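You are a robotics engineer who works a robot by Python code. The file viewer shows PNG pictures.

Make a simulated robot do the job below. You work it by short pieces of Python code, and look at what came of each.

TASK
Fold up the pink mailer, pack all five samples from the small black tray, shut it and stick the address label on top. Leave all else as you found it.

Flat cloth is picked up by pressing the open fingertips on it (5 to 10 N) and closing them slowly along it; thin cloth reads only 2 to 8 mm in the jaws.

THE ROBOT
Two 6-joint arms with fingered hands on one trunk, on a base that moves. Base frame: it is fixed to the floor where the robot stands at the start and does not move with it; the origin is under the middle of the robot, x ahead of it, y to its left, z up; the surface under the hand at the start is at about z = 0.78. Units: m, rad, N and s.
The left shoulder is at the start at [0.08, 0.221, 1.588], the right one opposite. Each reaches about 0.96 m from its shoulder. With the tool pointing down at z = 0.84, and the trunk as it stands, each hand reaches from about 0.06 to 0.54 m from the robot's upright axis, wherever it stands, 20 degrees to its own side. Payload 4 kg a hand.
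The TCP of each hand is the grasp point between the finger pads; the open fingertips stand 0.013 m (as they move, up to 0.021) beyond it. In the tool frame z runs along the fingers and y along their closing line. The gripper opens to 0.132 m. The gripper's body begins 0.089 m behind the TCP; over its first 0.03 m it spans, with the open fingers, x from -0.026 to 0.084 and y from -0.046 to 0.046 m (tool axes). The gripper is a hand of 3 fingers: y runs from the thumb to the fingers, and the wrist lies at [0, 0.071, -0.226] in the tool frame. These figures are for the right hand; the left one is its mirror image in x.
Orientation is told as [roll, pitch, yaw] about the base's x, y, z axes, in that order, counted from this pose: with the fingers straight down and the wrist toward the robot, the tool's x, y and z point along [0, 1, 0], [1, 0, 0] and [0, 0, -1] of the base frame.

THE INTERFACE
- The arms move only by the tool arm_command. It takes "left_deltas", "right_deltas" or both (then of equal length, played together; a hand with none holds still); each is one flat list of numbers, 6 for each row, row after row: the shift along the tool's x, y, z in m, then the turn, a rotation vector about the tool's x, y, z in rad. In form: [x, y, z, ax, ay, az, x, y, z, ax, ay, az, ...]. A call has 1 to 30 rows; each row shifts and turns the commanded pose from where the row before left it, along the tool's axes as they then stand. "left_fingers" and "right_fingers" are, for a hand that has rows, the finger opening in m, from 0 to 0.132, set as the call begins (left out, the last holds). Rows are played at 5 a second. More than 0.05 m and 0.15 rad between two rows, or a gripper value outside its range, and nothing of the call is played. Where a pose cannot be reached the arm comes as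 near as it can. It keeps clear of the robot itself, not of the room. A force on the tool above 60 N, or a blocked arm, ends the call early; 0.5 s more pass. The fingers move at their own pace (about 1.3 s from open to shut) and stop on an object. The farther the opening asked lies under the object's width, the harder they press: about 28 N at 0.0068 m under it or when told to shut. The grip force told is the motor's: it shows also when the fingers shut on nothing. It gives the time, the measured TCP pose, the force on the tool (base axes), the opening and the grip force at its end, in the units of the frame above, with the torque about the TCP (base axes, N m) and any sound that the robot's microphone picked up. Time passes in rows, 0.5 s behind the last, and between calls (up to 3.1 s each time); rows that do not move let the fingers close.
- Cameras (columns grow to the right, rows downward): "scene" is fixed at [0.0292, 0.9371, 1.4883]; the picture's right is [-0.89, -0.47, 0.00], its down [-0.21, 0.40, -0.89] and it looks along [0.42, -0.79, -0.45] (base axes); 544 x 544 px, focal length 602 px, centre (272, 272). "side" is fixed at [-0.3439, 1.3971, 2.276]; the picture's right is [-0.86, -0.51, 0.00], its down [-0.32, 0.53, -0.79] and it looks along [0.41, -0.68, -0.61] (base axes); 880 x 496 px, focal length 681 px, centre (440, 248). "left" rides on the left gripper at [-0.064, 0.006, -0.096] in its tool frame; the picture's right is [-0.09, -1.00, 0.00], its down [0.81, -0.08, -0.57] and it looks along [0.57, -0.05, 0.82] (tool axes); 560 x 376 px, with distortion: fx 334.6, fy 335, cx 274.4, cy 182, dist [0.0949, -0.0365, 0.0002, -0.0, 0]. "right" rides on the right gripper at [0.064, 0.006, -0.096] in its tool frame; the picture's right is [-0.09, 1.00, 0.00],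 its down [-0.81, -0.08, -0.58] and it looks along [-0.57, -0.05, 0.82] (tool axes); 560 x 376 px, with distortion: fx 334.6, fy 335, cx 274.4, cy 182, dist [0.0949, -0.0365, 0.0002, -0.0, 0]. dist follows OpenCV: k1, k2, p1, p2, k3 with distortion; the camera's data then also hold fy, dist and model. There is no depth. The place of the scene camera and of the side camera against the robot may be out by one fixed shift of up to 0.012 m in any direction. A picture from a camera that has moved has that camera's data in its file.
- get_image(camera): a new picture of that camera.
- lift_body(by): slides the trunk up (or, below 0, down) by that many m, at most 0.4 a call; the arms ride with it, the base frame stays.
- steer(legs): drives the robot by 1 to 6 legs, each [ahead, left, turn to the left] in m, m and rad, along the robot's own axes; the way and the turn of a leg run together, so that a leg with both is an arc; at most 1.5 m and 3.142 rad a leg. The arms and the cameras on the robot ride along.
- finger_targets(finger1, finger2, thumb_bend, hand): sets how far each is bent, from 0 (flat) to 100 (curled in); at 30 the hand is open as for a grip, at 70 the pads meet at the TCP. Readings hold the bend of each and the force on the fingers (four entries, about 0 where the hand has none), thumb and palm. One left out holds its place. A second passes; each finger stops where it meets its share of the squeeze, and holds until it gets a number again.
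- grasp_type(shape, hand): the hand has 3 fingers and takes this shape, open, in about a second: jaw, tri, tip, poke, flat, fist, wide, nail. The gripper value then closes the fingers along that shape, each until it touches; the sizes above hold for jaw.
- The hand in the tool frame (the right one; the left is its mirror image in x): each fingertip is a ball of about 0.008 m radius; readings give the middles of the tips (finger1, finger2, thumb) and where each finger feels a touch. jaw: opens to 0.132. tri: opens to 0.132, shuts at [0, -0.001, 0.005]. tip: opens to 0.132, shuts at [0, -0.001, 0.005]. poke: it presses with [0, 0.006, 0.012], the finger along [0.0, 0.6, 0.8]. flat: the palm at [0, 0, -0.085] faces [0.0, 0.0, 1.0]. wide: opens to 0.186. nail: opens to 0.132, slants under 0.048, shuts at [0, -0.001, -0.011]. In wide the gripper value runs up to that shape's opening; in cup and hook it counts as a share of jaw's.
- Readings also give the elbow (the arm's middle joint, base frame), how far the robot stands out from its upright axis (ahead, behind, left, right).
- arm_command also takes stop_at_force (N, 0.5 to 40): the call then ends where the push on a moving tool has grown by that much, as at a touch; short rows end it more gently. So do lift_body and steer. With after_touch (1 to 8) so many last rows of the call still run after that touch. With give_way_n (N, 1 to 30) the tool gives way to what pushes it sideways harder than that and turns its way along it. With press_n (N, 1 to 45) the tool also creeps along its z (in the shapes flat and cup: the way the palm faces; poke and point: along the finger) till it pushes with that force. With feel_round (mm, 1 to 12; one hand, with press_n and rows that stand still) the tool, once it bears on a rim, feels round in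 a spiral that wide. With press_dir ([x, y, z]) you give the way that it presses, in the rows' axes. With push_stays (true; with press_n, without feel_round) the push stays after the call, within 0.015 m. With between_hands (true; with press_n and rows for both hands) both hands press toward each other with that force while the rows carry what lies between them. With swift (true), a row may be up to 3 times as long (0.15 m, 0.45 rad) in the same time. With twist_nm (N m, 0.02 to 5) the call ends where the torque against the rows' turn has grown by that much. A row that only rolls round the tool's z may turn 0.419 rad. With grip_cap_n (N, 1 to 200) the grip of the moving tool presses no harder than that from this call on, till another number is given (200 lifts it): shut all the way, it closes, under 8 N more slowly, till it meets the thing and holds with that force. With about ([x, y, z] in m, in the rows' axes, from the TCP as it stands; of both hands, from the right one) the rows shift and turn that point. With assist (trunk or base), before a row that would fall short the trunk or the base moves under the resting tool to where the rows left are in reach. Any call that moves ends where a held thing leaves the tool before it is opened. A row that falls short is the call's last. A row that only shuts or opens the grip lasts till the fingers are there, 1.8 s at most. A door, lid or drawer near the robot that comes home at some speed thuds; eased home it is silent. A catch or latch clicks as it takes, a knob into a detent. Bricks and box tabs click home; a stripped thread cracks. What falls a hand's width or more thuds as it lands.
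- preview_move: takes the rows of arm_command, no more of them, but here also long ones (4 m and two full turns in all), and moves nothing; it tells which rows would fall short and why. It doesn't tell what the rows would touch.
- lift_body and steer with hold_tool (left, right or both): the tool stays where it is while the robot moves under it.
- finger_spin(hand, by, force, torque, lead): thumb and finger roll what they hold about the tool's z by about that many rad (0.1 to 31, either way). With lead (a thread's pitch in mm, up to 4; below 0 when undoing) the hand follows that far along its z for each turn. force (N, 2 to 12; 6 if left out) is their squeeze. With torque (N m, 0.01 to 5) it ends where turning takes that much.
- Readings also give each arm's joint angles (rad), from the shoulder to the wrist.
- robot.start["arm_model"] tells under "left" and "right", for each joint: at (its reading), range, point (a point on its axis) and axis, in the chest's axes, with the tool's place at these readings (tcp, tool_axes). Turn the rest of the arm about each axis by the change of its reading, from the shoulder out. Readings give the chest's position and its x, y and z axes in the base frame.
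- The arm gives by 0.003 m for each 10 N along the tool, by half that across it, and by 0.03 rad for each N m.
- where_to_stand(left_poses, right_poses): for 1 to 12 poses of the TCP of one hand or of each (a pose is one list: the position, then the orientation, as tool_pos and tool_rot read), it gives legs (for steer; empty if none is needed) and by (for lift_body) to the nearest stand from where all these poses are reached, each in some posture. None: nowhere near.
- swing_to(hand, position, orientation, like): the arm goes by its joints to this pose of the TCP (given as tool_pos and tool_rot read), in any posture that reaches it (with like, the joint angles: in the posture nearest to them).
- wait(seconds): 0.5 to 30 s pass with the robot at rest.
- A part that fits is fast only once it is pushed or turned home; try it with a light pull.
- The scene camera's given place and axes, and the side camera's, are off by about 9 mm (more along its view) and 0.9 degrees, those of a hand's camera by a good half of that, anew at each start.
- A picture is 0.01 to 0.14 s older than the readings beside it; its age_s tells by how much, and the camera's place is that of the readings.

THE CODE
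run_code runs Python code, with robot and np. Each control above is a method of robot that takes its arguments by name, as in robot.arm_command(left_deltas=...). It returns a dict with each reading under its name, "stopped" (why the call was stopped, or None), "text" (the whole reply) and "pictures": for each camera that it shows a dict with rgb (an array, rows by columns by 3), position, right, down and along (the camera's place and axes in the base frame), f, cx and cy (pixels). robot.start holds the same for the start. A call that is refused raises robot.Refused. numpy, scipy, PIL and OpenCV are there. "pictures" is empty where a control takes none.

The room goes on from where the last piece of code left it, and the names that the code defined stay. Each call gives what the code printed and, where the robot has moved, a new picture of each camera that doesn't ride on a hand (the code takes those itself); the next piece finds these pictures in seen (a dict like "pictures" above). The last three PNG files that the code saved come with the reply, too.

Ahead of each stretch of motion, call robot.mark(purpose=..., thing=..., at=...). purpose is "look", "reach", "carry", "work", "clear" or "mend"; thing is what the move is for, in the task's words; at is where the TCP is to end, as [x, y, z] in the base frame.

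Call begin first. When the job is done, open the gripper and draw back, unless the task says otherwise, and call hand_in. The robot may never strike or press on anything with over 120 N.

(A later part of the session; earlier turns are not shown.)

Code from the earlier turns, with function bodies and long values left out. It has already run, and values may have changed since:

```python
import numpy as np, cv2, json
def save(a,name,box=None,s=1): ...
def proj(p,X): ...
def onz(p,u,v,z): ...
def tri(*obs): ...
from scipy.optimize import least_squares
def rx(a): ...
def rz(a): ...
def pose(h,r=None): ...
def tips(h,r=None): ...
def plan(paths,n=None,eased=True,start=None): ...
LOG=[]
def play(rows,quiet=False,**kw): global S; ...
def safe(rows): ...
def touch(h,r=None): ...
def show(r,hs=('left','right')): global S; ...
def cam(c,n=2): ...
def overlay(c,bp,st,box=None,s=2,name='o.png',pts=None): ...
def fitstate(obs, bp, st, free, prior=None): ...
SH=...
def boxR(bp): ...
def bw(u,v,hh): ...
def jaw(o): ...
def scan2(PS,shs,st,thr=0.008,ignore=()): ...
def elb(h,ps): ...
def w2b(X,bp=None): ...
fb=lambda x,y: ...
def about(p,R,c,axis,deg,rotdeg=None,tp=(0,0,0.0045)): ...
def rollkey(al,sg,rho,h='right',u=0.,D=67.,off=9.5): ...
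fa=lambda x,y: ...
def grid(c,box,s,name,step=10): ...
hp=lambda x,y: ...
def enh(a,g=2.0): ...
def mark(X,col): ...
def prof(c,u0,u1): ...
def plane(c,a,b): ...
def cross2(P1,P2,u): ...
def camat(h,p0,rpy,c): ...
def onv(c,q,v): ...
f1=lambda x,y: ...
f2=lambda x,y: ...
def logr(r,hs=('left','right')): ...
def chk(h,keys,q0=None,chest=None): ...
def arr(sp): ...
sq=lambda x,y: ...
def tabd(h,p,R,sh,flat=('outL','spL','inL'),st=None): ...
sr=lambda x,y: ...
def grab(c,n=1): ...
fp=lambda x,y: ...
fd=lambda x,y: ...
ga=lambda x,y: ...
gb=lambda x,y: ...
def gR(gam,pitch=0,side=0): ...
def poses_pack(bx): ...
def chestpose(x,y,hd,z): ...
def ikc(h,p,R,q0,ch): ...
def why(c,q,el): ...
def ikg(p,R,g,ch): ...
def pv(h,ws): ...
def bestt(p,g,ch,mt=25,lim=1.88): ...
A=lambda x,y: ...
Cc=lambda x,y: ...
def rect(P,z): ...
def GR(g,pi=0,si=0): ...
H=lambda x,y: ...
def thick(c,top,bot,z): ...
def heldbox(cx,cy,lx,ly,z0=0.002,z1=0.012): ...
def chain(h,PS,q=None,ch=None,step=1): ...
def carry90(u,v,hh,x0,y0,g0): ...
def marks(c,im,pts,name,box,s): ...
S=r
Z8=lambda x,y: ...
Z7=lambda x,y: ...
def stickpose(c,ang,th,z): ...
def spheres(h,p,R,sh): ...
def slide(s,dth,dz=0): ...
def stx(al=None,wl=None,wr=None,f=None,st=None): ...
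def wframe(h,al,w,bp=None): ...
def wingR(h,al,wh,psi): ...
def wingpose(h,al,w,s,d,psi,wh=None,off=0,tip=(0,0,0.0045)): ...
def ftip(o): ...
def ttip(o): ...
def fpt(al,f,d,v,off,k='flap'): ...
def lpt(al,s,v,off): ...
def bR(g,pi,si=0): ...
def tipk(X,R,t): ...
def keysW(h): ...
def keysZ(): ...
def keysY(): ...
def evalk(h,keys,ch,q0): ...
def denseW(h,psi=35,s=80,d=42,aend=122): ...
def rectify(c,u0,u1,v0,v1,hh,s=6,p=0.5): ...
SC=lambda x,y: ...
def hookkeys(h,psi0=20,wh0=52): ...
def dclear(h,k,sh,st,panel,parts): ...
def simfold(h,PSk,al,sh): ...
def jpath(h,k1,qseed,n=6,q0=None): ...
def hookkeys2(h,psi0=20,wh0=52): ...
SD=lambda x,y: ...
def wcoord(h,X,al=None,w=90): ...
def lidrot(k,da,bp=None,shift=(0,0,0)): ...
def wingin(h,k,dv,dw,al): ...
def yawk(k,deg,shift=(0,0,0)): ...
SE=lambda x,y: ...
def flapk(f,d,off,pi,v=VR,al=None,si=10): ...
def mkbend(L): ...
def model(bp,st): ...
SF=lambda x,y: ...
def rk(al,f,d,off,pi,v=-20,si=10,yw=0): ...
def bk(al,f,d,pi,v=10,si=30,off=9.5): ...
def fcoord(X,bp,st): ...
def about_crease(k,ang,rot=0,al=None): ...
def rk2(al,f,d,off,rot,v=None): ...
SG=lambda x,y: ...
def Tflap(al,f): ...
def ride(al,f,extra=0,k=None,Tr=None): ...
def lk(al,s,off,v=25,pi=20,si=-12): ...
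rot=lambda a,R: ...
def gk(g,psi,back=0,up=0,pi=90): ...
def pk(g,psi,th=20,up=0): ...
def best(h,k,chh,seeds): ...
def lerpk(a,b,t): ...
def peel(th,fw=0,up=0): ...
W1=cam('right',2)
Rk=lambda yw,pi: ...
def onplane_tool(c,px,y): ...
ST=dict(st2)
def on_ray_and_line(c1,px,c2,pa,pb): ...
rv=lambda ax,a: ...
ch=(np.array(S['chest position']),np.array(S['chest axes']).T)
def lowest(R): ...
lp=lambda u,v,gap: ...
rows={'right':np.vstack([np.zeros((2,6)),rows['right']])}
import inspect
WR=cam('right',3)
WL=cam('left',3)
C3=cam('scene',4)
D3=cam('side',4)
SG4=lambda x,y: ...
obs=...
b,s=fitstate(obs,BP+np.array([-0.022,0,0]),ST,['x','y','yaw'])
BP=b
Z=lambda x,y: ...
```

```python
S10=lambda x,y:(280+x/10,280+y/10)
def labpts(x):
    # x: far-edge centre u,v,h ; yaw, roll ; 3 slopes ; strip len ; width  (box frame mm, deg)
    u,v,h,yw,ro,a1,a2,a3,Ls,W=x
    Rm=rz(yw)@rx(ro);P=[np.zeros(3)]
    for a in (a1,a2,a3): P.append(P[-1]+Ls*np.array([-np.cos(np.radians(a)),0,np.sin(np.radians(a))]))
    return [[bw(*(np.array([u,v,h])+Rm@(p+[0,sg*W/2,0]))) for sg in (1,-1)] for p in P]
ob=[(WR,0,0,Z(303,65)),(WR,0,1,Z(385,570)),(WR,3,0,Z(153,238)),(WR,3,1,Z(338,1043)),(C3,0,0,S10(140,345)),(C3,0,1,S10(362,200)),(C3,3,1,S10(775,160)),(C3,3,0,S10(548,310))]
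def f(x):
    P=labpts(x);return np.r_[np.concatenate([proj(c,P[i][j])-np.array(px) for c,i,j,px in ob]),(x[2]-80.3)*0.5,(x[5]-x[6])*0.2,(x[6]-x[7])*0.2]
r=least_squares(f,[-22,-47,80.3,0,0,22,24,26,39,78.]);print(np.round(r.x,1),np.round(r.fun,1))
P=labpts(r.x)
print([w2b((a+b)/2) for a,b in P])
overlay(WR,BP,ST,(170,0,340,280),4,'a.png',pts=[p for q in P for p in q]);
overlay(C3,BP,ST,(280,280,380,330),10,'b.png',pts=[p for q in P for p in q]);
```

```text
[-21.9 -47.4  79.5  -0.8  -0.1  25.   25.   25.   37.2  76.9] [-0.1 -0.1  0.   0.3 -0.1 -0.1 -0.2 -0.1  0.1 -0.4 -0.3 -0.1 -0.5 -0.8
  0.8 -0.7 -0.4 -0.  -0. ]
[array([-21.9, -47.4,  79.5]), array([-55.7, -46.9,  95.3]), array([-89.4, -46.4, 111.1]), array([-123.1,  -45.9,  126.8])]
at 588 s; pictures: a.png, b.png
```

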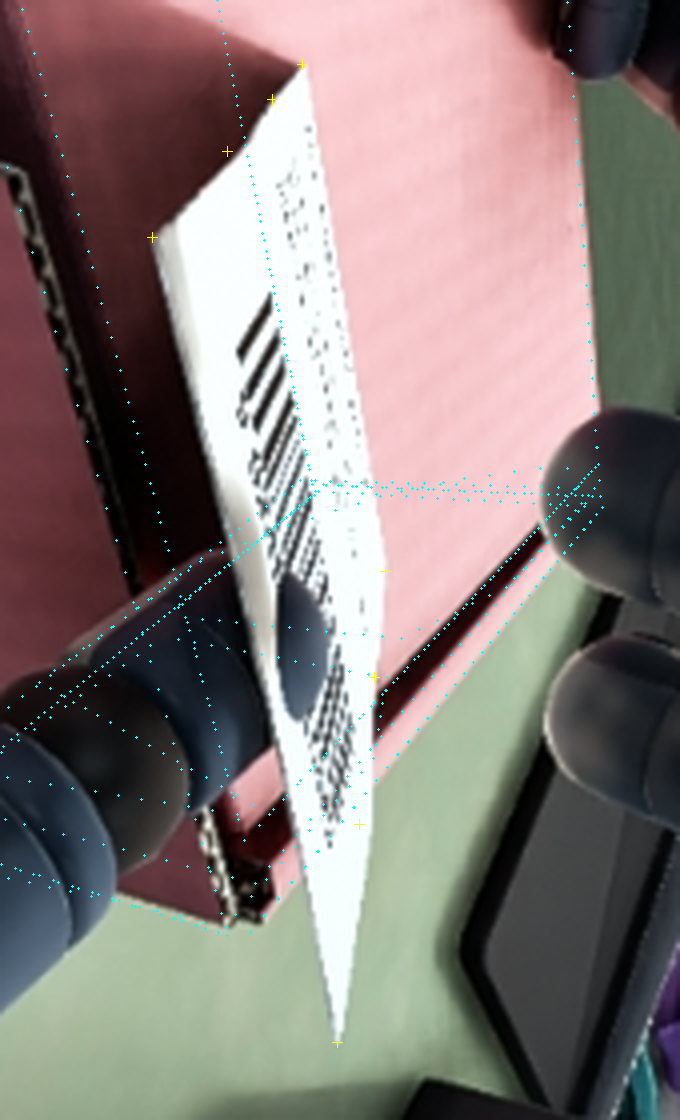

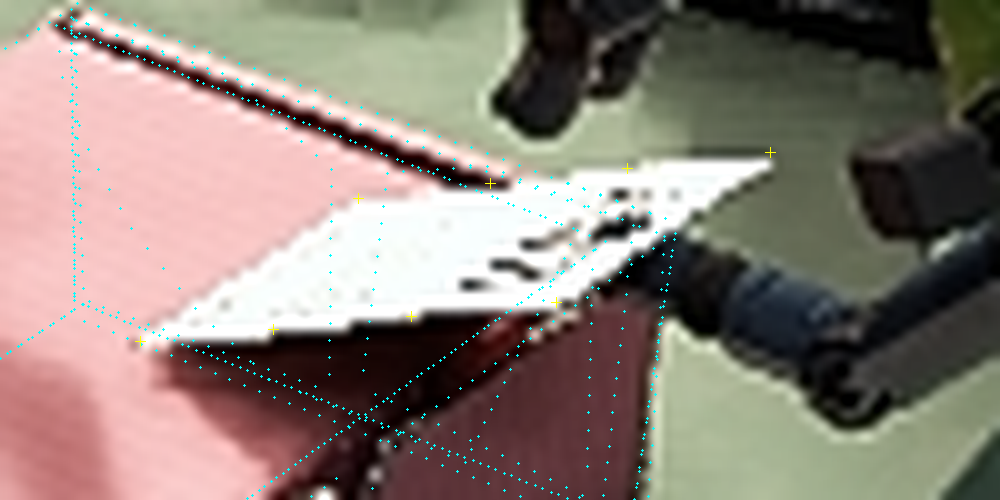

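```python
pR,RR=pose('right')
vax=boxR(BP)[:,1]
print('cur tool axes in box',np.round(boxR(BP).T@RR,3))
R64=rz(0.8)@RR
RP=lambda pi: rv(vax,64-pi)@R64
print('pitch check',[np.round(boxR(BP).T@RP(p)[:,2],2) for p in (76,64,53)])
Cc=np.array([0,-0.001,0.0045])
RLp=bR(90,26,-10)
wR=[(bw(-98,-43,150),RP(74)),(bw(-34,-20,141),RP(76)),(bw(-24.5,-17.5,128.5),RP(76)),(bw(-33,-17.5,116),RP(64)),tipk(bw(-33,-17.5,96),RP(53),Cc)]
pL,RL=pose('left')
wL=[(pL+[0,0,0.03],RL),lp(40,10,48),lp(16,6,45)]
PS,rows=plan({'right':wR,'left':wL},n=18)
print(len(rows['right']),safe(rows))
for h in PS: print(h,[np.round(w2b(p)).tolist() for p,R in PS[h][::2]])
scan2(PS,{'left':jaw(0),'right':jaw(0.008)},ST)
# pressing + opening fingers + roll
def rolled(k,th,rr=0.0054,tc=np.array([0,-0.006,0.0044])):
    p,R=k;c=p+R@tc;R2=R@rz(th);c2=c+R[:,0]*rr*np.radians(th);return c2-R2@tc,R2
shR={'th':jaw(0.012)['th'],'f':jaw(0.066)['f']}
PS2={'right':[rolled(wR[-1],t) for t in range(0,71,10)],'left':[lp(12,4,0)]*8}
scan2(PS2,{'left':jaw(0),'right':shR},ST,thr=0.012)
print(chain('right',PS['right']+PS2['right']))
```

```text
cur tool axes in box [[-0.024  0.437  0.899]
 [ 0.997 -0.052  0.052]
 [ 0.069  0.898 -0.435]]
pitch check [array([ 0.97,  0.06, -0.24]), array([ 0.9 ,  0.06, -0.43]), array([ 0.8 ,  0.06, -0.6 ])]
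18 True
right [[-108.0, -46.0, 136.0], [-108.0, -46.0, 141.0], [-101.0, -44.0, 149.0], [-80.0, -36.0, 149.0], [-40.0, -22.0, 143.0], [-25.0, -17.0, 125.0], [-31.0, -17.0, 119.0], [-34.0, -18.0, 112.0], [-36.0, -18.0, 104.0], [-36.0, -18.0, 100.0]]
left [[77.0, -20.0, 97.0], [77.0, -20.0, 103.0], [77.0, -20.0, 116.0], [77.0, -20.0, 127.0], [73.0, -14.0, 136.0], [64.0, -2.0, 143.0], [53.0, 7.0, 147.0], [43.0, 7.0, 148.0], [31.0, 5.0, 146.0], [25.0, 4.0, 144.0]]
  near: {('l', 'f2tip', 'back'): (4.8, 0), ('l', 'thtip', 'back'): (7.6, 0), ('l', 'f2', 'lid'): (6.0, 0), ('l', 'f2tip', 'lid'): (-0.2, 0), ('l', 'thtip', 'lid'): (7.5, 0), ('r', 'th', 'front'): (7.0, 18)}
  near: {('r', 'th', 'lid'): (8.0, 0), ('r', 'thtip', 'lid'): (8.9, 7), ('r', 'th', 'flap'): (8.5, 0), ('r', 'th', 'front'): (5.9, 0), ('r', 'f2', 'other'): (-0.4, 0), ('r', 'f1', 'other'): (-3.7, 2), ('r', 'f2tip', 'other'): (1.9, 0), ('r', 'f1tip', 'other'): (-3.8, 1), ('l', 'f2', 'lid'): (9.8, 0), ('l', 'f2tip', 'lid'): (3.5, 0), ('l', 'thtip', 'lid'): (11.3, 0), ('l', 'clamp', 'other'): (-7.8, 4), ('l', 'th', 'other'): (-3.8, 1), ('l', 'palm', 'other'): (1.0, 0), ('r', 'cam', 'other'): (-7.8, 4), ('l', 'wrist', 'other'): (8.5, 5), ('r', 'f2tip', 'lid'): (6.0, 7)}
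Traceback (most recent call last):
  File "code347", line 22, in <module>
    print(chain('right',PS['right']+PS2['right']))
          ~~~~~^^^^^^^^^^^^^^^^^^^^^^^^^^^^^^^^^^
  File "code223", line 11, in chain
    for i,k in enumerate(PS[h]):
                         ~~^^^
TypeError: list indices must be integers or slices, not str
at 588 s; pictures: scene, side
```

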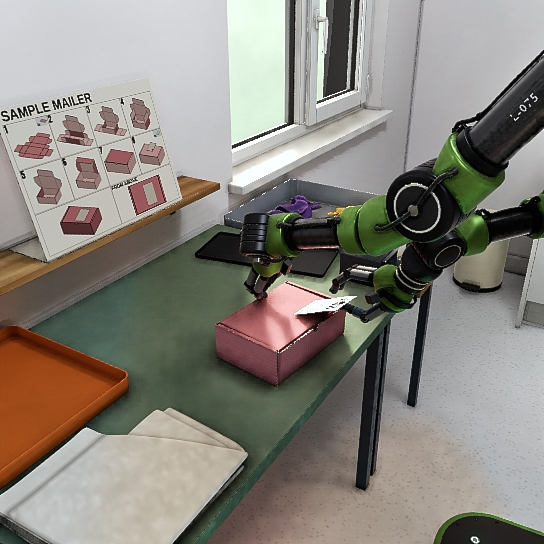

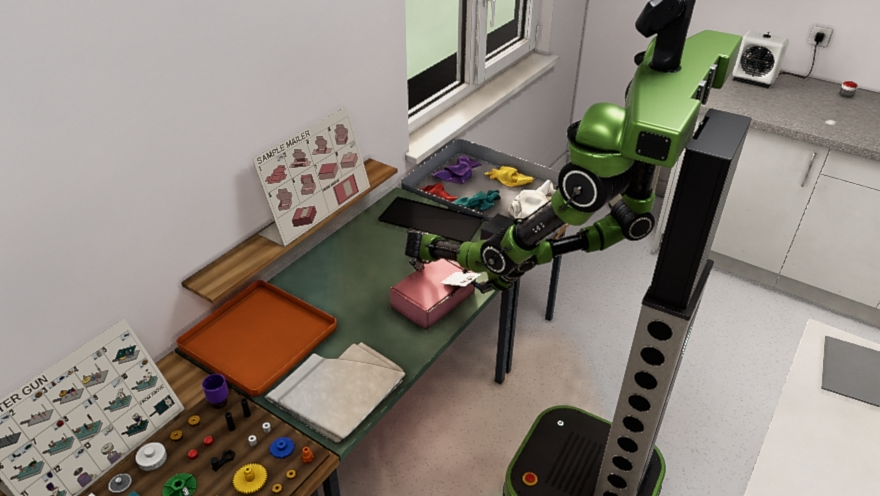

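```python
def gap(a,b):
    best=(1e9,)
    for ka,La in a.items():
        Ca=np.array([c for c,r in La]);Ra=np.array([r for c,r in La])
        for kb,Lb in b.items():
            Cb=np.array([c for c,r in Lb]);Rb=np.array([r for c,r in Lb])
            d=(np.linalg.norm(Ca[:,None]-Cb[None],axis=2)-Ra[:,None]-Rb[None]).min()
            if d<best[0]: best=(d,ka,kb)
    return round(best[0]*1000,1),best[1],best[2]
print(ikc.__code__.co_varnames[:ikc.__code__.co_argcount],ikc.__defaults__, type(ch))
qL=np.array(S['left_joint angles']);qR=np.array(S['right_joint angles'])
print(ikc('left',*pose('left'),qL,ch))
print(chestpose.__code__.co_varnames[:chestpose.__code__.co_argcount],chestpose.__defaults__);print(ch)
shR={'th':jaw(0.012)['th'],'f':jaw(0.062)['f']}
print(shR)
SRp=[spheres('right',*rolled(wR[-1],t),shR) for t in (0,20,40,60,70)]
SRm=[spheres('right',*rolled(wR[-1],t),shR) for t in (0,-20,-40,-60,-70)]
TL=np.array(S['left_fingertips'])
def lpress(u,v,R,gp=0):
    i=np.argmin((TL@R.T)[:,2]);return tipk(bw(u,v,82-(79-u)*0.0227+8+gp),R,TL[i]),i
res=[]
for u,v in [(18,6),(35,0)]:
  for g in (70,90,110):
    for pi in (26,40,52):
      for si in (-10,5,20):
        k,i=lpress(u,v,bR(g,pi,si));sp=spheres('left',*k,jaw(0))
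        gp=min(gap(sp,s_) for s_ in SRp)
        res.append((gp,u,v,g,pi,si,i,k))
for r_ in sorted(res,key=lambda r:-r[0][0])[:40]:
    o=ikc('left',*r_[-1],qL,ch);print(r_[:-1],[np.round(a,2) for a in o])
```

```text
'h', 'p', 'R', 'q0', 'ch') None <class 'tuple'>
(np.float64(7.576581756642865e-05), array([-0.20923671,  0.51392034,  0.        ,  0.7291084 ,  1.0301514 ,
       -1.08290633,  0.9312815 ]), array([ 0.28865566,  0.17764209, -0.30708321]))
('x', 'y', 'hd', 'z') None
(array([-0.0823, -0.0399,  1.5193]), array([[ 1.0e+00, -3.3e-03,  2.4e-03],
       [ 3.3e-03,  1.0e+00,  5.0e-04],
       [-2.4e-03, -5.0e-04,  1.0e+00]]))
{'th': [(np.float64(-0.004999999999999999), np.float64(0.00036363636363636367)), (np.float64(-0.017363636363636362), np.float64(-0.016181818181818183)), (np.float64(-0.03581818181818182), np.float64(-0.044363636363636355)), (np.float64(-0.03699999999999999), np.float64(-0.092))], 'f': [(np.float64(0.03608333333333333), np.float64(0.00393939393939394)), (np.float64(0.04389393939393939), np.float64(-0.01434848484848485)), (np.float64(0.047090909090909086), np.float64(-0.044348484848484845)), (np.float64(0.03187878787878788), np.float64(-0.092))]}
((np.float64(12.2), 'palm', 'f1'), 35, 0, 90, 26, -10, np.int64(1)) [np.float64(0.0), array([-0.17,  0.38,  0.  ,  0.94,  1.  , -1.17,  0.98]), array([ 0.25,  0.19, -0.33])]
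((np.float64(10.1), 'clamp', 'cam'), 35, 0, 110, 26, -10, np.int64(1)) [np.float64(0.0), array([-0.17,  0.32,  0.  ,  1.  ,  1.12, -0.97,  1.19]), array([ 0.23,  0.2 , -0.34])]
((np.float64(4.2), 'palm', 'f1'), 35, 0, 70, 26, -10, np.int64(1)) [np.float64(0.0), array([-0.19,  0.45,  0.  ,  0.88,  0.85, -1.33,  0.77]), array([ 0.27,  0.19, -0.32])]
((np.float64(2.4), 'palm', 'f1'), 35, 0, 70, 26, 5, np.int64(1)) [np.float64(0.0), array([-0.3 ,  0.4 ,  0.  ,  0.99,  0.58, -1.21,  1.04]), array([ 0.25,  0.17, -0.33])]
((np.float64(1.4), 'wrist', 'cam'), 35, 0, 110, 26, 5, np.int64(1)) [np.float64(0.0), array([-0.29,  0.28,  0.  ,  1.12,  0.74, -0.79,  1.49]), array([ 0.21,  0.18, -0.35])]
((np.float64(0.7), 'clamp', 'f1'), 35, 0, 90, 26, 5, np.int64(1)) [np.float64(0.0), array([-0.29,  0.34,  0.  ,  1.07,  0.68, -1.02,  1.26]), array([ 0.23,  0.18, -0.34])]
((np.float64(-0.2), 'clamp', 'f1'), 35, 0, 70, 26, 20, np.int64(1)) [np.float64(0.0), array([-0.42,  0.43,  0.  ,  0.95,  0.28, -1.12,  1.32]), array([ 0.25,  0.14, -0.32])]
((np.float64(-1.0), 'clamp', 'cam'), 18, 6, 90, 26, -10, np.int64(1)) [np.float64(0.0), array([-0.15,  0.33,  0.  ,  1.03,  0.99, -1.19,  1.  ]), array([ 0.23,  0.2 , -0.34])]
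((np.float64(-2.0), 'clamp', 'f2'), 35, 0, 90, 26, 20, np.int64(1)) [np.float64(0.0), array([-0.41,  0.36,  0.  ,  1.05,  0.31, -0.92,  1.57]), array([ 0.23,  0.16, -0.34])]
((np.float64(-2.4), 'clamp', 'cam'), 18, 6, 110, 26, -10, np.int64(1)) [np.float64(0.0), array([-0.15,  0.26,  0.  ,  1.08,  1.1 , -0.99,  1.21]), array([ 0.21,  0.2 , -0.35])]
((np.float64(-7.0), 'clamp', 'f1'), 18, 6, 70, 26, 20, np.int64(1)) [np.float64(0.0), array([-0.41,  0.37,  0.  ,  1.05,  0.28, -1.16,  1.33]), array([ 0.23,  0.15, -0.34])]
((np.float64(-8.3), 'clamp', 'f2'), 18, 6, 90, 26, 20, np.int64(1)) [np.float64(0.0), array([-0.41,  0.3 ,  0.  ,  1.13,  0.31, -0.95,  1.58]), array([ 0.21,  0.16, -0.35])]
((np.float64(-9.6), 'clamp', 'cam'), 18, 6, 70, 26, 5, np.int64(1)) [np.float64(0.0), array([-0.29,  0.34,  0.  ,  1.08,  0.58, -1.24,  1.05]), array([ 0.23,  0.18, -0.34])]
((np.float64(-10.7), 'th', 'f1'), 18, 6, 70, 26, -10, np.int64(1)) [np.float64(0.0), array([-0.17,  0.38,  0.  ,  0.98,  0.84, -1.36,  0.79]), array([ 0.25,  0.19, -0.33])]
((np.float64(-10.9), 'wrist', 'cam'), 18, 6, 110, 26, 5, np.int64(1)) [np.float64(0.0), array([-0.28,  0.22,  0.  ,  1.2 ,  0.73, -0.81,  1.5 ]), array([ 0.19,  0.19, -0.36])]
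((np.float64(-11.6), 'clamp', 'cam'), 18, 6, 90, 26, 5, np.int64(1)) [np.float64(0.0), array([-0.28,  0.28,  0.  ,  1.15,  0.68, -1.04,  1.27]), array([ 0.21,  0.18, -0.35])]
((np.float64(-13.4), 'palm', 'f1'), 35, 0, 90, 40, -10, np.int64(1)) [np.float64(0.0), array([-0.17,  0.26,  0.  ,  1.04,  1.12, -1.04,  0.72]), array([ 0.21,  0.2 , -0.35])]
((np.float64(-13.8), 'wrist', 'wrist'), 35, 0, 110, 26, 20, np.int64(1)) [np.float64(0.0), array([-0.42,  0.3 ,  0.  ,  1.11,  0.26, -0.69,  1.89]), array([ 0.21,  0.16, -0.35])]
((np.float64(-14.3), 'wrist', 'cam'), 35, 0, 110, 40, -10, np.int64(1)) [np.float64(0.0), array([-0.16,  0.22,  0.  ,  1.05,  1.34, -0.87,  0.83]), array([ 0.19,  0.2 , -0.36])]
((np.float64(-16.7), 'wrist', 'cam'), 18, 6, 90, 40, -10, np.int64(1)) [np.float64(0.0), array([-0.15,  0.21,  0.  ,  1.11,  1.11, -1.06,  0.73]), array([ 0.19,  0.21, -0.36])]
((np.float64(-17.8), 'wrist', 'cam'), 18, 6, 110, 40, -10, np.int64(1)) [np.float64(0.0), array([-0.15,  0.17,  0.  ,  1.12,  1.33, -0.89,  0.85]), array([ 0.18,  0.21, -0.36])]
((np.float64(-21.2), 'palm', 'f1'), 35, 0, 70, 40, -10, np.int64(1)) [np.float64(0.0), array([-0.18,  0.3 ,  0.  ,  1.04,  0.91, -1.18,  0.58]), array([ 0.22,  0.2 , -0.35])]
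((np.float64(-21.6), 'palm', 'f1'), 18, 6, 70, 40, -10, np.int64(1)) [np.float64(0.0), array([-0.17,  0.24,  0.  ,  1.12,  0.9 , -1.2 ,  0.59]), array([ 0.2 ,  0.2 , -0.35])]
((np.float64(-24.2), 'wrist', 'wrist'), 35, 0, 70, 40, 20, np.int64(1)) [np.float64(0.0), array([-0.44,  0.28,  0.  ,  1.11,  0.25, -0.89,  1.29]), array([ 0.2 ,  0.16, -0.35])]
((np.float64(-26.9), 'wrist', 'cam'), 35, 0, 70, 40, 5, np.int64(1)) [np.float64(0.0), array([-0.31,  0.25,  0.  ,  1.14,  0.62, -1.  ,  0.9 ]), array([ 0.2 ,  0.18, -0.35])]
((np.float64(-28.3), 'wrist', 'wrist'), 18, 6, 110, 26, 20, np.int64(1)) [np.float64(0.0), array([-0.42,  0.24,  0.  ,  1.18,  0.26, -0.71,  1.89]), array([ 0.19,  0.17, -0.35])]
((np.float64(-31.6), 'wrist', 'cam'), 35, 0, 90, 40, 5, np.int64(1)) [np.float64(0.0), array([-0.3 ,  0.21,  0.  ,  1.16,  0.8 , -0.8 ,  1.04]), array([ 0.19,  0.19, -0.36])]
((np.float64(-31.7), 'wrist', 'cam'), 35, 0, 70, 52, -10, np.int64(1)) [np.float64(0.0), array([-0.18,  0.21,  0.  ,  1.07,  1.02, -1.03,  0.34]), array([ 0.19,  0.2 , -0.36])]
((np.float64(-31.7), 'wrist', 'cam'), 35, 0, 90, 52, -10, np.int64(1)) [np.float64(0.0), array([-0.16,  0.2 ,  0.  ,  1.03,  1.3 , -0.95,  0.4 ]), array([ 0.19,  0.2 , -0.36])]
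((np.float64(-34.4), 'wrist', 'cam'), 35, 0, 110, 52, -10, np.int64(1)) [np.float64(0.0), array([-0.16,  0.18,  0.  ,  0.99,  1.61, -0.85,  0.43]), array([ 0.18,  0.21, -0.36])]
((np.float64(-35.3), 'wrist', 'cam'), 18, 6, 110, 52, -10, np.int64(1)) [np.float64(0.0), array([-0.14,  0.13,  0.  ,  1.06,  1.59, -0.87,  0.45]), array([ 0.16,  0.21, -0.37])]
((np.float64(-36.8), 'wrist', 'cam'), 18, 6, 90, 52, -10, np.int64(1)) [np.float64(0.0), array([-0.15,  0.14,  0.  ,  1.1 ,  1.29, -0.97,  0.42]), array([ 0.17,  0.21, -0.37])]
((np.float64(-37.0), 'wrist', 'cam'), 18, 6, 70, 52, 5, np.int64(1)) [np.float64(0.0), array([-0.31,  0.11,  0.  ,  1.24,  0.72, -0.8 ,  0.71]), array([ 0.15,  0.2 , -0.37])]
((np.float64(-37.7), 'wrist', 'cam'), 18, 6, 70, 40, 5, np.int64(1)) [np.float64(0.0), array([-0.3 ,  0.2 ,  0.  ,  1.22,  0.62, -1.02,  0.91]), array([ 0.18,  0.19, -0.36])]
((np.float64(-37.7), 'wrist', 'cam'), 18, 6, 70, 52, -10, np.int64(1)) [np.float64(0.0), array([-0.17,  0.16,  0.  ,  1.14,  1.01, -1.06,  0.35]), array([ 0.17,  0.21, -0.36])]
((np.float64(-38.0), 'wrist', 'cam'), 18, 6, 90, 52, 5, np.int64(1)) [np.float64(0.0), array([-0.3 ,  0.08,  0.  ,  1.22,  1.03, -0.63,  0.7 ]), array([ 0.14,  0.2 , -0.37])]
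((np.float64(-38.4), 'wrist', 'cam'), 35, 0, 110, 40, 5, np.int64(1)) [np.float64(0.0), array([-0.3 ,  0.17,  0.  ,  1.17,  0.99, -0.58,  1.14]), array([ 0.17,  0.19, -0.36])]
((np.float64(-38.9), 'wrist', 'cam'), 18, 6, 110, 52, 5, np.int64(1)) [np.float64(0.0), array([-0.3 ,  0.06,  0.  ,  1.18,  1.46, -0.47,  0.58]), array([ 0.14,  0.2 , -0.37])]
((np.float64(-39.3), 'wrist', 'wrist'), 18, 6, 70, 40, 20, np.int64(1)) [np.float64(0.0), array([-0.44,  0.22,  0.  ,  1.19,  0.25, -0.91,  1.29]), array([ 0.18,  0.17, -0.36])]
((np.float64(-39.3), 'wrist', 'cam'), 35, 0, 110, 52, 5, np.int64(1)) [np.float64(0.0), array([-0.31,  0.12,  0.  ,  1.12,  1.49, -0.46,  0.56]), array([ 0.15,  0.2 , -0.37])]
at 588 s; pictures: none, as the robot has not moved
```

```python
res=[]
for u,v in [(18,2),(36,-2)]:
  for g in (85,100,115):
    for pi in (10,18,26):
      for si in (-10,-18,-26):
        k,i=lpress(u,v,bR(g,pi,si));sp=spheres('left',*k,jaw(0))
        gp=min(gap(sp,s_) for s_ in SRp)
        o=ikc('left',*k,qL,ch)
        if o[0]<0.001: res.append((gp,u,v,g,pi,si,int(i),np.round(o[1],2).tolist()))
for uu in (18,36):
    for r_ in sorted([r for r in res if r[1]==uu],key=lambda r:-r[0][0])[:12]: print(r_)
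m=robot.start['arm_model']['left'];print([j['range'] for j in m['joints']] if 'joints' in m else m)
for t in (0,20,40,60,70,-30,-60):
    print(t,np.round(ikc('right',*rolled(wR[-1],t),qR,ch)[1],2),round(ikc('right',*rolled(wR[-1],t),qR,ch)[0],4))
```

```text
((np.float64(21.1), 'th', 'f1tip'), 18, 2, 115, 18, -26, 1, [-0.06, 0.45, 0.0, 0.72, 1.35, -1.19, 1.15])
((np.float64(20.5), 'th', 'f1tip'), 18, 2, 100, 10, -18, 1, [-0.11, 0.54, 0.0, 0.67, 1.1, -1.27, 1.19])
((np.float64(19.9), 'clamp', 'cam'), 18, 2, 115, 18, -18, 1, [-0.11, 0.37, 0.0, 0.91, 1.2, -1.09, 1.29])
((np.float64(19.5), 'th', 'f1tip'), 18, 2, 100, 10, -10, 1, [-0.16, 0.48, 0.0, 0.82, 0.95, -1.21, 1.33])
((np.float64(15.0), 'th', 'f1tip'), 18, 2, 115, 26, -26, 1, [-0.05, 0.38, 0.0, 0.79, 1.43, -1.18, 1.0])
((np.float64(14.6), 'th', 'f1tip'), 18, 2, 100, 18, -18, 1, [-0.11, 0.43, 0.0, 0.83, 1.14, -1.24, 1.1])
((np.float64(14.5), 'th', 'f1tip'), 18, 2, 100, 18, -26, 1, [-0.06, 0.53, 0.0, 0.6, 1.28, -1.32, 0.94])
((np.float64(12.9), 'th', 'f1tip'), 18, 2, 85, 10, -18, 1, [-0.12, 0.63, 0.0, 0.51, 1.04, -1.38, 0.95])
((np.float64(12.3), 'clamp', 'cam'), 18, 2, 100, 18, -10, 1, [-0.16, 0.38, 0.0, 0.97, 0.99, -1.16, 1.23])
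((np.float64(12.2), 'th', 'f1tip'), 18, 2, 85, 10, -10, 1, [-0.17, 0.55, 0.0, 0.71, 0.9, -1.34, 1.11])
((np.float64(10.7), 'clamp', 'cam'), 18, 2, 115, 18, -10, 1, [-0.17, 0.32, 0.0, 1.03, 1.03, -1.0, 1.43])
((np.float64(8.2), 'th', 'f1tip'), 18, 2, 100, 26, -26, 1, [-0.05, 0.44, 0.0, 0.72, 1.32, -1.31, 0.83])
((np.float64(38.0), 'f2', 'f1tip'), 36, -2, 115, 18, -26, 1, [-0.07, 0.54, 0.0, 0.57, 1.38, -1.16, 1.08])
((np.float64(35.5), 'f2', 'f1tip'), 36, -2, 100, 10, -10, 1, [-0.17, 0.56, 0.0, 0.68, 0.97, -1.17, 1.28])
((np.float64(31.1), 'th', 'f1tip'), 36, -2, 100, 18, -18, 1, [-0.12, 0.51, 0.0, 0.7, 1.16, -1.21, 1.05])
((np.float64(30.5), 'clamp', 'f1'), 36, -2, 115, 18, -18, 1, [-0.12, 0.44, 0.0, 0.8, 1.22, -1.06, 1.26])
((np.float64(29.9), 'th', 'f1tip'), 36, -2, 85, 10, -10, 1, [-0.18, 0.66, 0.0, 0.52, 0.92, -1.28, 1.05])
((np.float64(29.2), 'clamp', 'cam'), 36, -2, 115, 26, -26, 1, [-0.06, 0.46, 0.0, 0.67, 1.45, -1.16, 0.95])
((np.float64(24.8), 'th', 'f1tip'), 36, -2, 100, 26, -26, 1, [-0.06, 0.53, 0.0, 0.57, 1.34, -1.28, 0.76])
((np.float64(23.4), 'clamp', 'f1'), 36, -2, 100, 18, -10, 1, [-0.17, 0.44, 0.0, 0.86, 1.01, -1.13, 1.21])
((np.float64(23.0), 'th', 'f1tip'), 36, -2, 85, 18, -10, 1, [-0.18, 0.51, 0.0, 0.77, 0.93, -1.26, 1.02])
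((np.float64(22.3), 'th', 'f1tip'), 36, -2, 85, 18, -18, 1, [-0.12, 0.58, 0.0, 0.59, 1.07, -1.32, 0.85])
((np.float64(21.7), 'clamp', 'f1'), 36, -2, 115, 18, -10, 1, [-0.18, 0.38, 0.0, 0.94, 1.05, -0.97, 1.4])
((np.float64(20.1), 'clamp', 'cam'), 36, -2, 100, 26, -18, 1, [-0.11, 0.42, 0.0, 0.82, 1.21, -1.17, 0.94])
{'at': [-0.46513, 0.80756, 0.0, 0.50126, 0.31276, -1.93348, 0.48154], 'range': [[-1.8675, 1.8675], [-1.15192, 2.16421], [0.0, 0.0], [0.03491, 2.56563], [-2.86234, 2.86234], [-2.00713, 2.00713], [-3.00197, 3.00197]], 'point': [[0.0747, 0.2233, 0.1037], [0.0751, 0.2232, 0.0], [0.148, 0.1866, -0.0774], [0.3414, 0.0896, -0.2307], [0.4273, 0.0465, -0.2954], [0.6283, -0.0544, -0.3549], [0.5835, -0.0544, -0.4088]], 'axis': [[-0.0031, 0.0015, 1.0], [-0.4485, -0.8938, -0.0001], [0.0, 0.0, 0.0], [-0.4485, -0.8938, -0.0001], [-0.8641, 0.4335, 0.2558], [-0.3564, -0.8858, 0.2973], [0.6389, 0.0012, 0.7693]], 'slides': [False, False, False, False, False, False, False], 'tcp': [0.5587, -0.0547, -0.5809], 'tool_axes': [[0.0002, 1.0, -0.0017], [1.0, -0.0002, 0.0051], [0.0051, -0.0017, -1.0]]}
0 [-0.62  0.12  0.    1.32 -0.12 -1.23  0.83] 0.0
20 [-0.58  0.07  0.    1.37  0.05 -1.05  1.  ] 0.0
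40 [-0.56  0.02  0.    1.38  0.2  -0.82  1.15] 0.0
60 [-0.55 -0.01  0.    1.37  0.33 -0.57  1.3 ] 0.0
70 [-0.56 -0.02  0.    1.36  0.4  -0.43  1.37] 0.0
-30 [-0.69  0.19  0.    1.22 -0.39 -1.43  0.57] 0.0
-60 [-0.76  0.24  0.    1.08 -0.69 -1.53  0.29] 0.0
at 588 s; pictures: none, as the robot has not moved
```

```python
RL2=bR(110,16,-20)
lq=lambda u,v,g:lpress(u,v,RL2,g)[0]
print(lpress(17,2,RL2)[1],min(gap(spheres('left',*lq(17,2,0),jaw(0)),s_) for s_ in SRp),np.round(ikc('left',*lq(17,2,35),qL,ch)[1],2))
robot.mark(purpose='mend',thing='address label',at=[float(x) for x in wR[-1][0]])
r=robot.arm_command(right_deltas=[0.0]*6,right_fingers=0.0,grip_cap_n=4)
LOG.append({k:v for k,v in r.items() if k!='pictures'});show(r)
p,R=pose('right');print('touch-tip',[None if a is None else np.round(R.T@(a-b_)*1000,1).tolist() for a,b_ in zip(touch('right'),tips('right'))],np.array(S['right_fingertips'])*1000)
W3=cam('right',2);save(W3['rgb'],'a.png',s=2)
```

```text
1 (np.float64(19.1), 'th', 'f1tip') [-0.09  0.37  0.    1.01  1.16 -1.22  1.36]
t 590.5 stopped None
left pos [0.5811, -0.049, 0.8768] rot [-26.5   8.8  74.9] F [-1.9, 1.7, 6.2] T [0.0, 0.07, -0.02] open 0.0 grip 22.2
    ff [0.0, 0.0, 0.0, 0.0, 0.0, 0.0] bend [72.0, 73.0, 72.0] q [-0.208, 0.503, 0.0, 0.75, 1.028, -1.091, 0.939]
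    tips [[0.5935, -0.0505, 0.8777], [0.5717, -0.0461, 0.8694], [0.5812, -0.0495, 0.8758]] touch None
right pos [0.3936, -0.0388, 0.9155] rot [  8.9 -63.9 -17.9] F [0.1, -0.2, -0.3] T [-0.03, 0.01, -0.01] open 0.0017 grip 3.6
    ff [0.2, 0.3, 0.0, 0.0, 0.7, 0.0] bend [72.0, 72.0, 68.0] q [-0.812, -0.126, 0.0, 1.616, -0.335, -1.215, 1.077]
    tips [[0.4012, -0.0281, 0.9166], [0.396, -0.0511, 0.9151], [0.3924, -0.0382, 0.9047]] touch [None, None, array([ 0.3935, -0.0392,  0.9096])]
  > stops so far: 1, the hardest at 66 N
touch-tip [None, None, [-0.4, 5.0, -1.1]] [[ 11.9   2.7   5. ]
 [-11.7   2.3   3.9]
 [ -0.4 -10.3   3.6]]
at 591 s; pictures: scene, side, a.png
```

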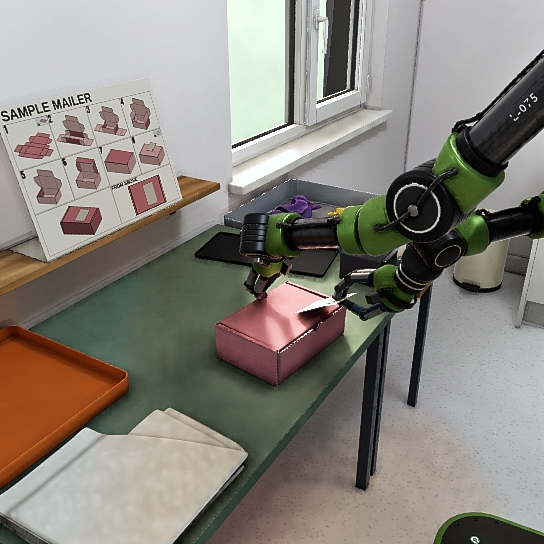

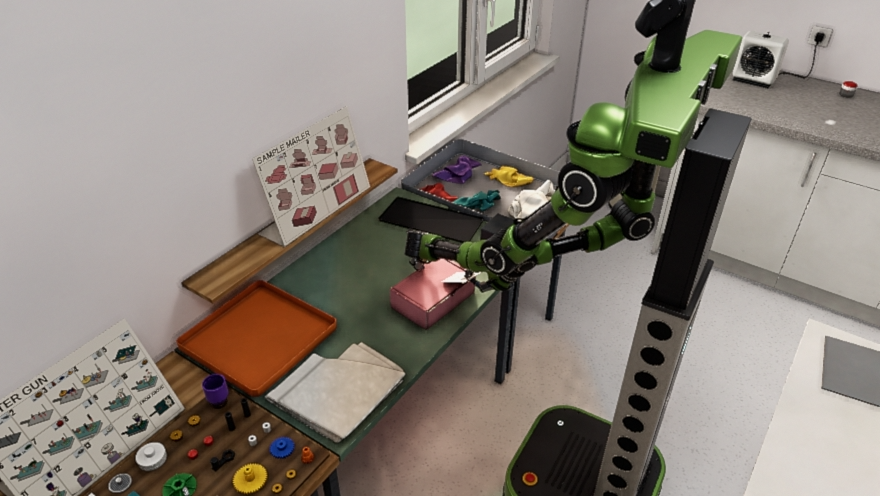

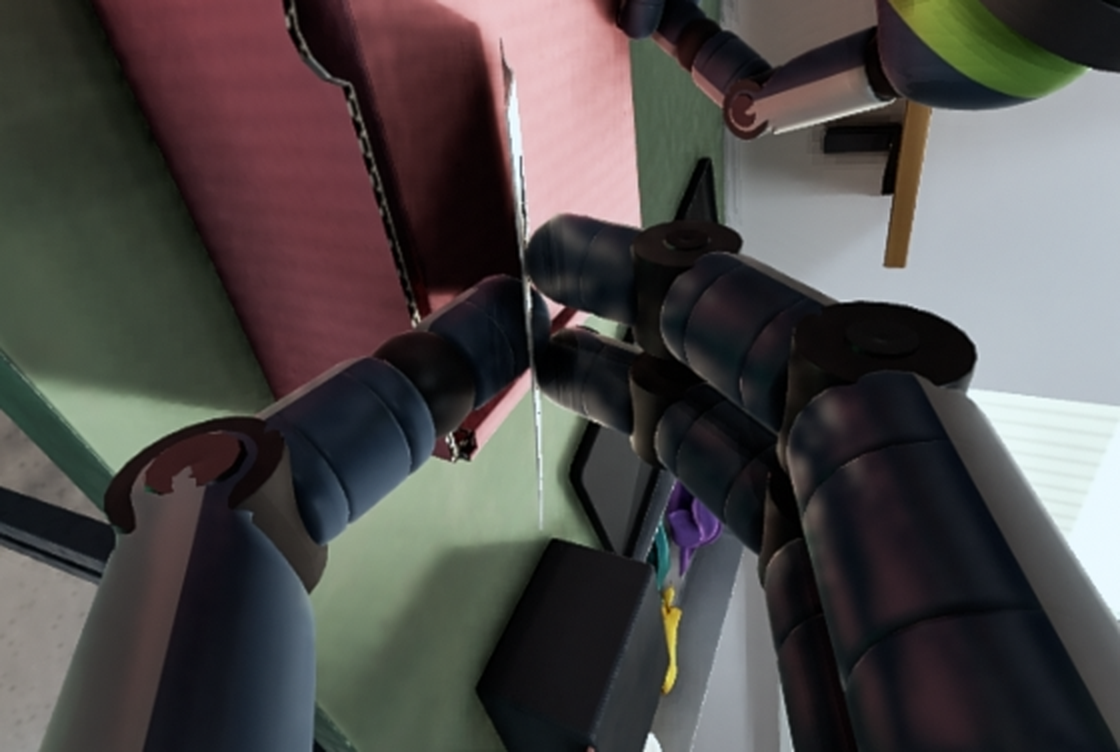

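```python
R64=rz(0.8)@RR@rz(-3.5)
Cc=np.array([0,-0.0053,0.0036])
pL,RL=pose('left')
wR=[tipk(bw(-97,-42,143),RP(73),Cc),tipk(bw(-55,-27,143),RP(75),Cc),tipk(bw(-31,-17.5,130),RP(74),Cc)]
wL=[(pL+[0,0,0.03],RL),lq(30,10,48),lq(19,3,42)]
PS,rows=plan({'right':wR,'left':wL},n=12)
print(len(rows['right']));w=scan2(PS,{'left':jaw(0),'right':jaw(0.016)},ST)
assert safe(rows) and not any(k[2]=='other' and v[0]<8 for k,v in w.items())
play(rows)
WR=cam('right',2);WL=cam('left',2);C3=cam('scene',3)
save(WR['rgb'],'a.png',s=2);save(WL['rgb'],'b.png',s=2);save(C3['rgb'],'c.png',(180,220,370,400),5)
```

```text
12
  near: {('l', 'f2tip', 'back'): (4.8, 0), ('l', 'thtip', 'back'): (7.6, 0), ('l', 'f2', 'lid'): (6.0, 0), ('l', 'f2tip', 'lid'): (-0.3, 0), ('l', 'thtip', 'lid'): (7.5, 0)}
t 593.6 stopped None
right pos [0.4733, -0.0256, 0.9163] rot [  0.9 -74.1  -8. ] F [0.4, -0.6, -0.4] T [0.05, 0.02, -0.03] open 0.0005 grip 3.6
    ff [0.8, 1.0, 0.0, 0.0, 1.2, 0.0] bend [72.0, 72.0, 68.0] q [-0.744, 0.038, 0.0, 1.347, -0.522, -1.037, 1.066]
    tips [[0.4803, -0.0145, 0.9176], [0.4772, -0.0378, 0.9167], [0.4739, -0.026, 0.9054]] touch [array([ 0.4775, -0.0132,  0.9115]), array([ 0.4739, -0.0374,  0.9109]), array([ 0.4756, -0.0275,  0.9097])]
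left pos [0.5414, -0.0128, 0.9135] rot [-9.1 24.1 94. ] F [0.3, 0.4, -0.2] T [-0.01, 0.03, -0.02] open 0.0 grip 21.8
    ff [0.1, 0.1, 0.0, 0.1, 0.0, 0.0] bend [72.0, 73.0, 72.0] q [-0.086, 0.365, 0.0, 1.038, 1.155, -1.243, 1.377]
    tips [[0.5535, -0.0116, 0.9105], [0.5306, -0.0137, 0.9085], [0.5413, -0.0135, 0.9127]] touch None
  > stops so far: 1, the hardest at 66 N
at 594 s; pictures: scene, side, a.png, b.png, c.png
```

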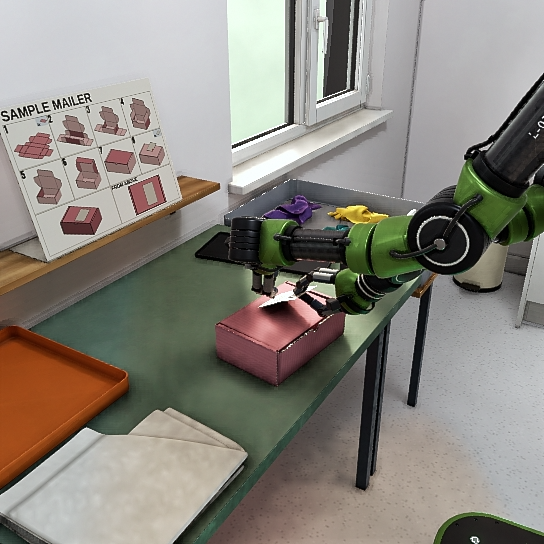

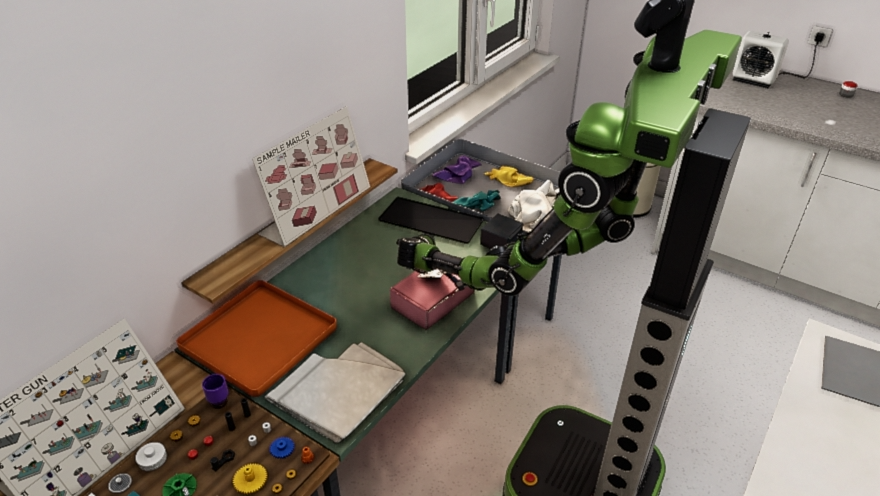

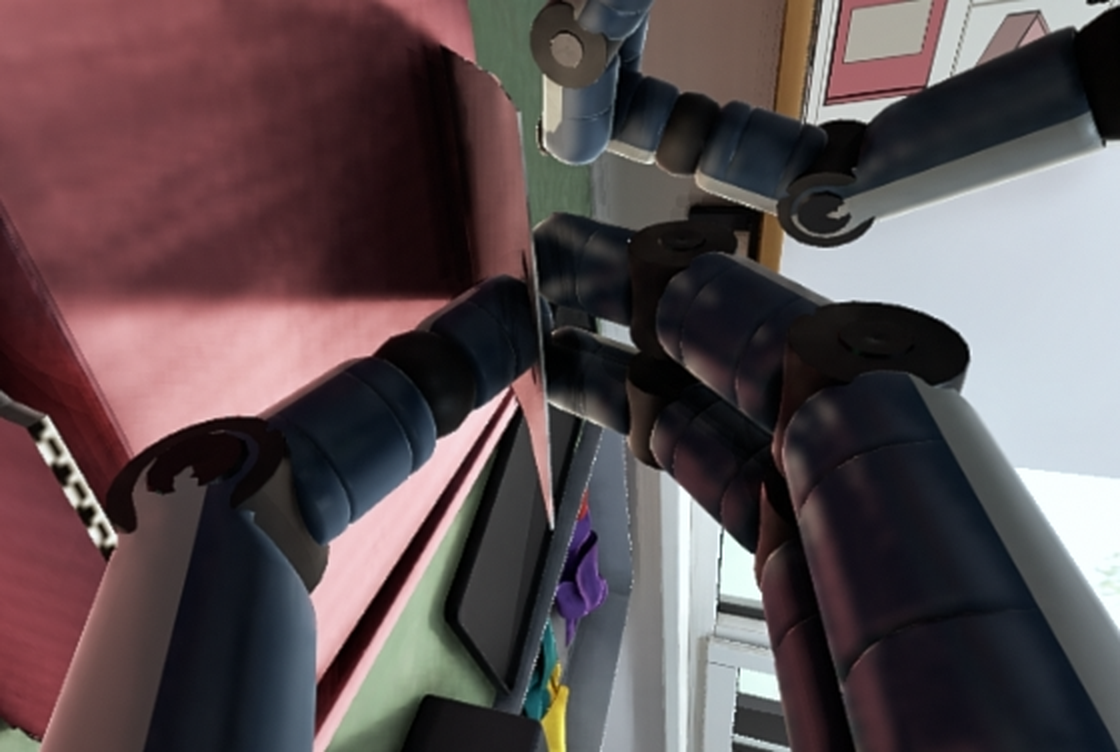

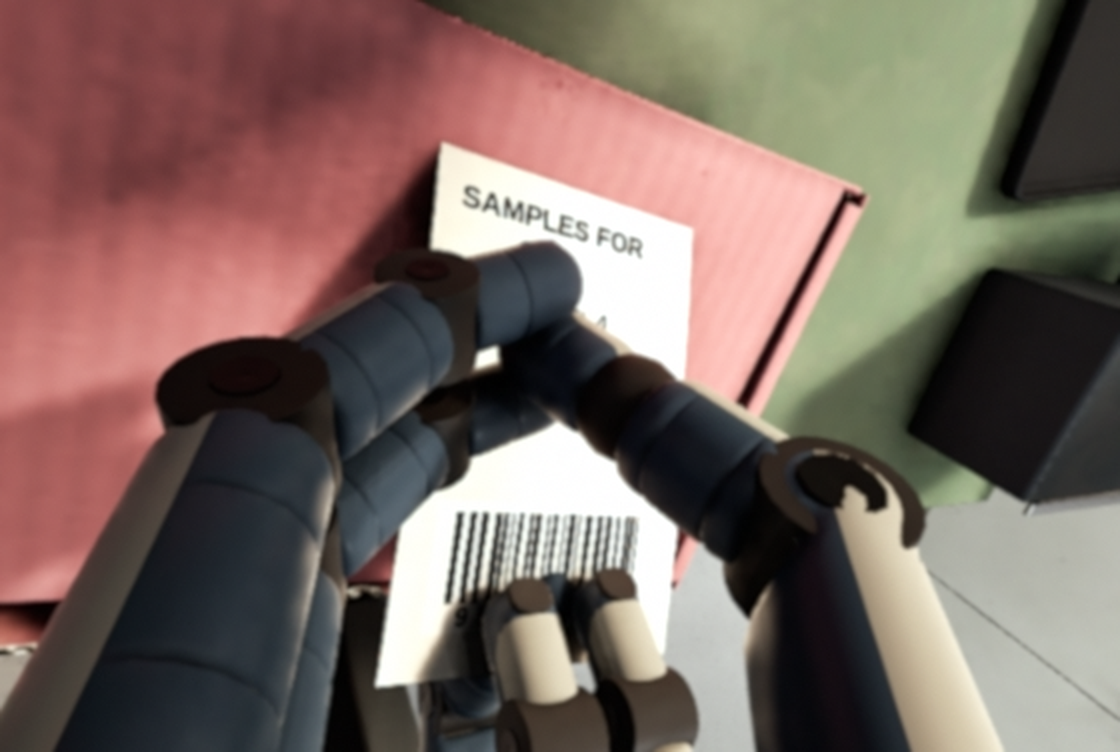

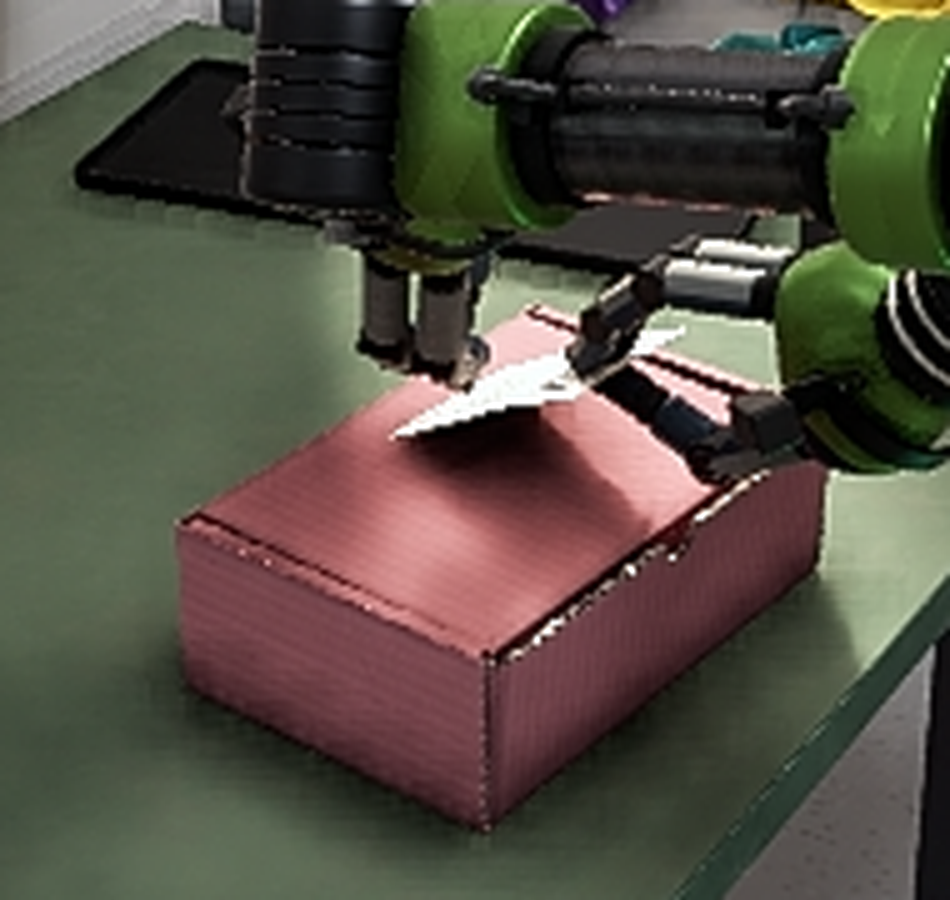

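```python
hl=lambda u:0.78+(82-(79-u)*0.0227)/1000
for nm,px in [('farL',(442,143)),('farR',(693,229))]: print(nm,w2b(onz(WL,*H(*px),hl(55))))
print('lid back edge',w2b(onz(WL,*H(465,22),hl(80))),w2b(onz(WL,*H(866,193),hl(80))))
ob=[(WL,0,0,H(442,143)),(WL,0,1,H(693,229)),(WL,3,0,H(375,687)),(WR,3,1,H(553,528)),(WR,3,0,H(519,112)),(WR,0,0,H(441,43)),(C3,0,0,SG(390,438)),(C3,3,1,SG(688,327))]
def f(x):
    P=labpts(x);return np.r_[np.concatenate([proj(c,P[i][j])-np.array(px) for c,i,j,px in ob]),(x[2]-81.6)*0.5,(x[5]-x[6]-10)*0.1,(x[6]-x[7]-10)*0.1]
r=least_squares(f,[55,-17,81.6,0,0,40,30,20,39,78.]);print(np.round(r.x,1),np.round(r.fun,1))
P=labpts(r.x);print([w2b((a+b)/2) for a,b in P]);print('thumb',w2b(tips('right')[2]))
overlay(WL,BP,ST,None,2,'a.png',pts=[p for q in P for p in q]);overlay(WR,BP,ST,None,2,'b.png',pts=[p for q in P for p in q]);
```

```text
farL [56.  18.4 81.5]
farR [ 54.8 -58.   81.5]
lid back edge [80.2 20.4 82. ] [  80.1 -115.6   82. ]
[ 55.1 -18.6  81.   -1.2  -0.1  38.9  28.9  18.9  38.4  75.9] [-2.3 -0.8 -2.7  0.1 -4.1 -2.8  1.8  1.7  0.8  2.2  3.   2.6 -0.8  0.1
 -0.   0.4 -0.3 -0.   0. ]
[array([ 55.1, -18.6,  81. ]), array([ 25.2, -17.9, 105.2]), array([ -8.4, -17.2, 123.8]), array([-44.8, -16.4, 136.3])]
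thumb [-32.2 -18.6 125.4]
at 594 s; pictures: a.png, b.png
```

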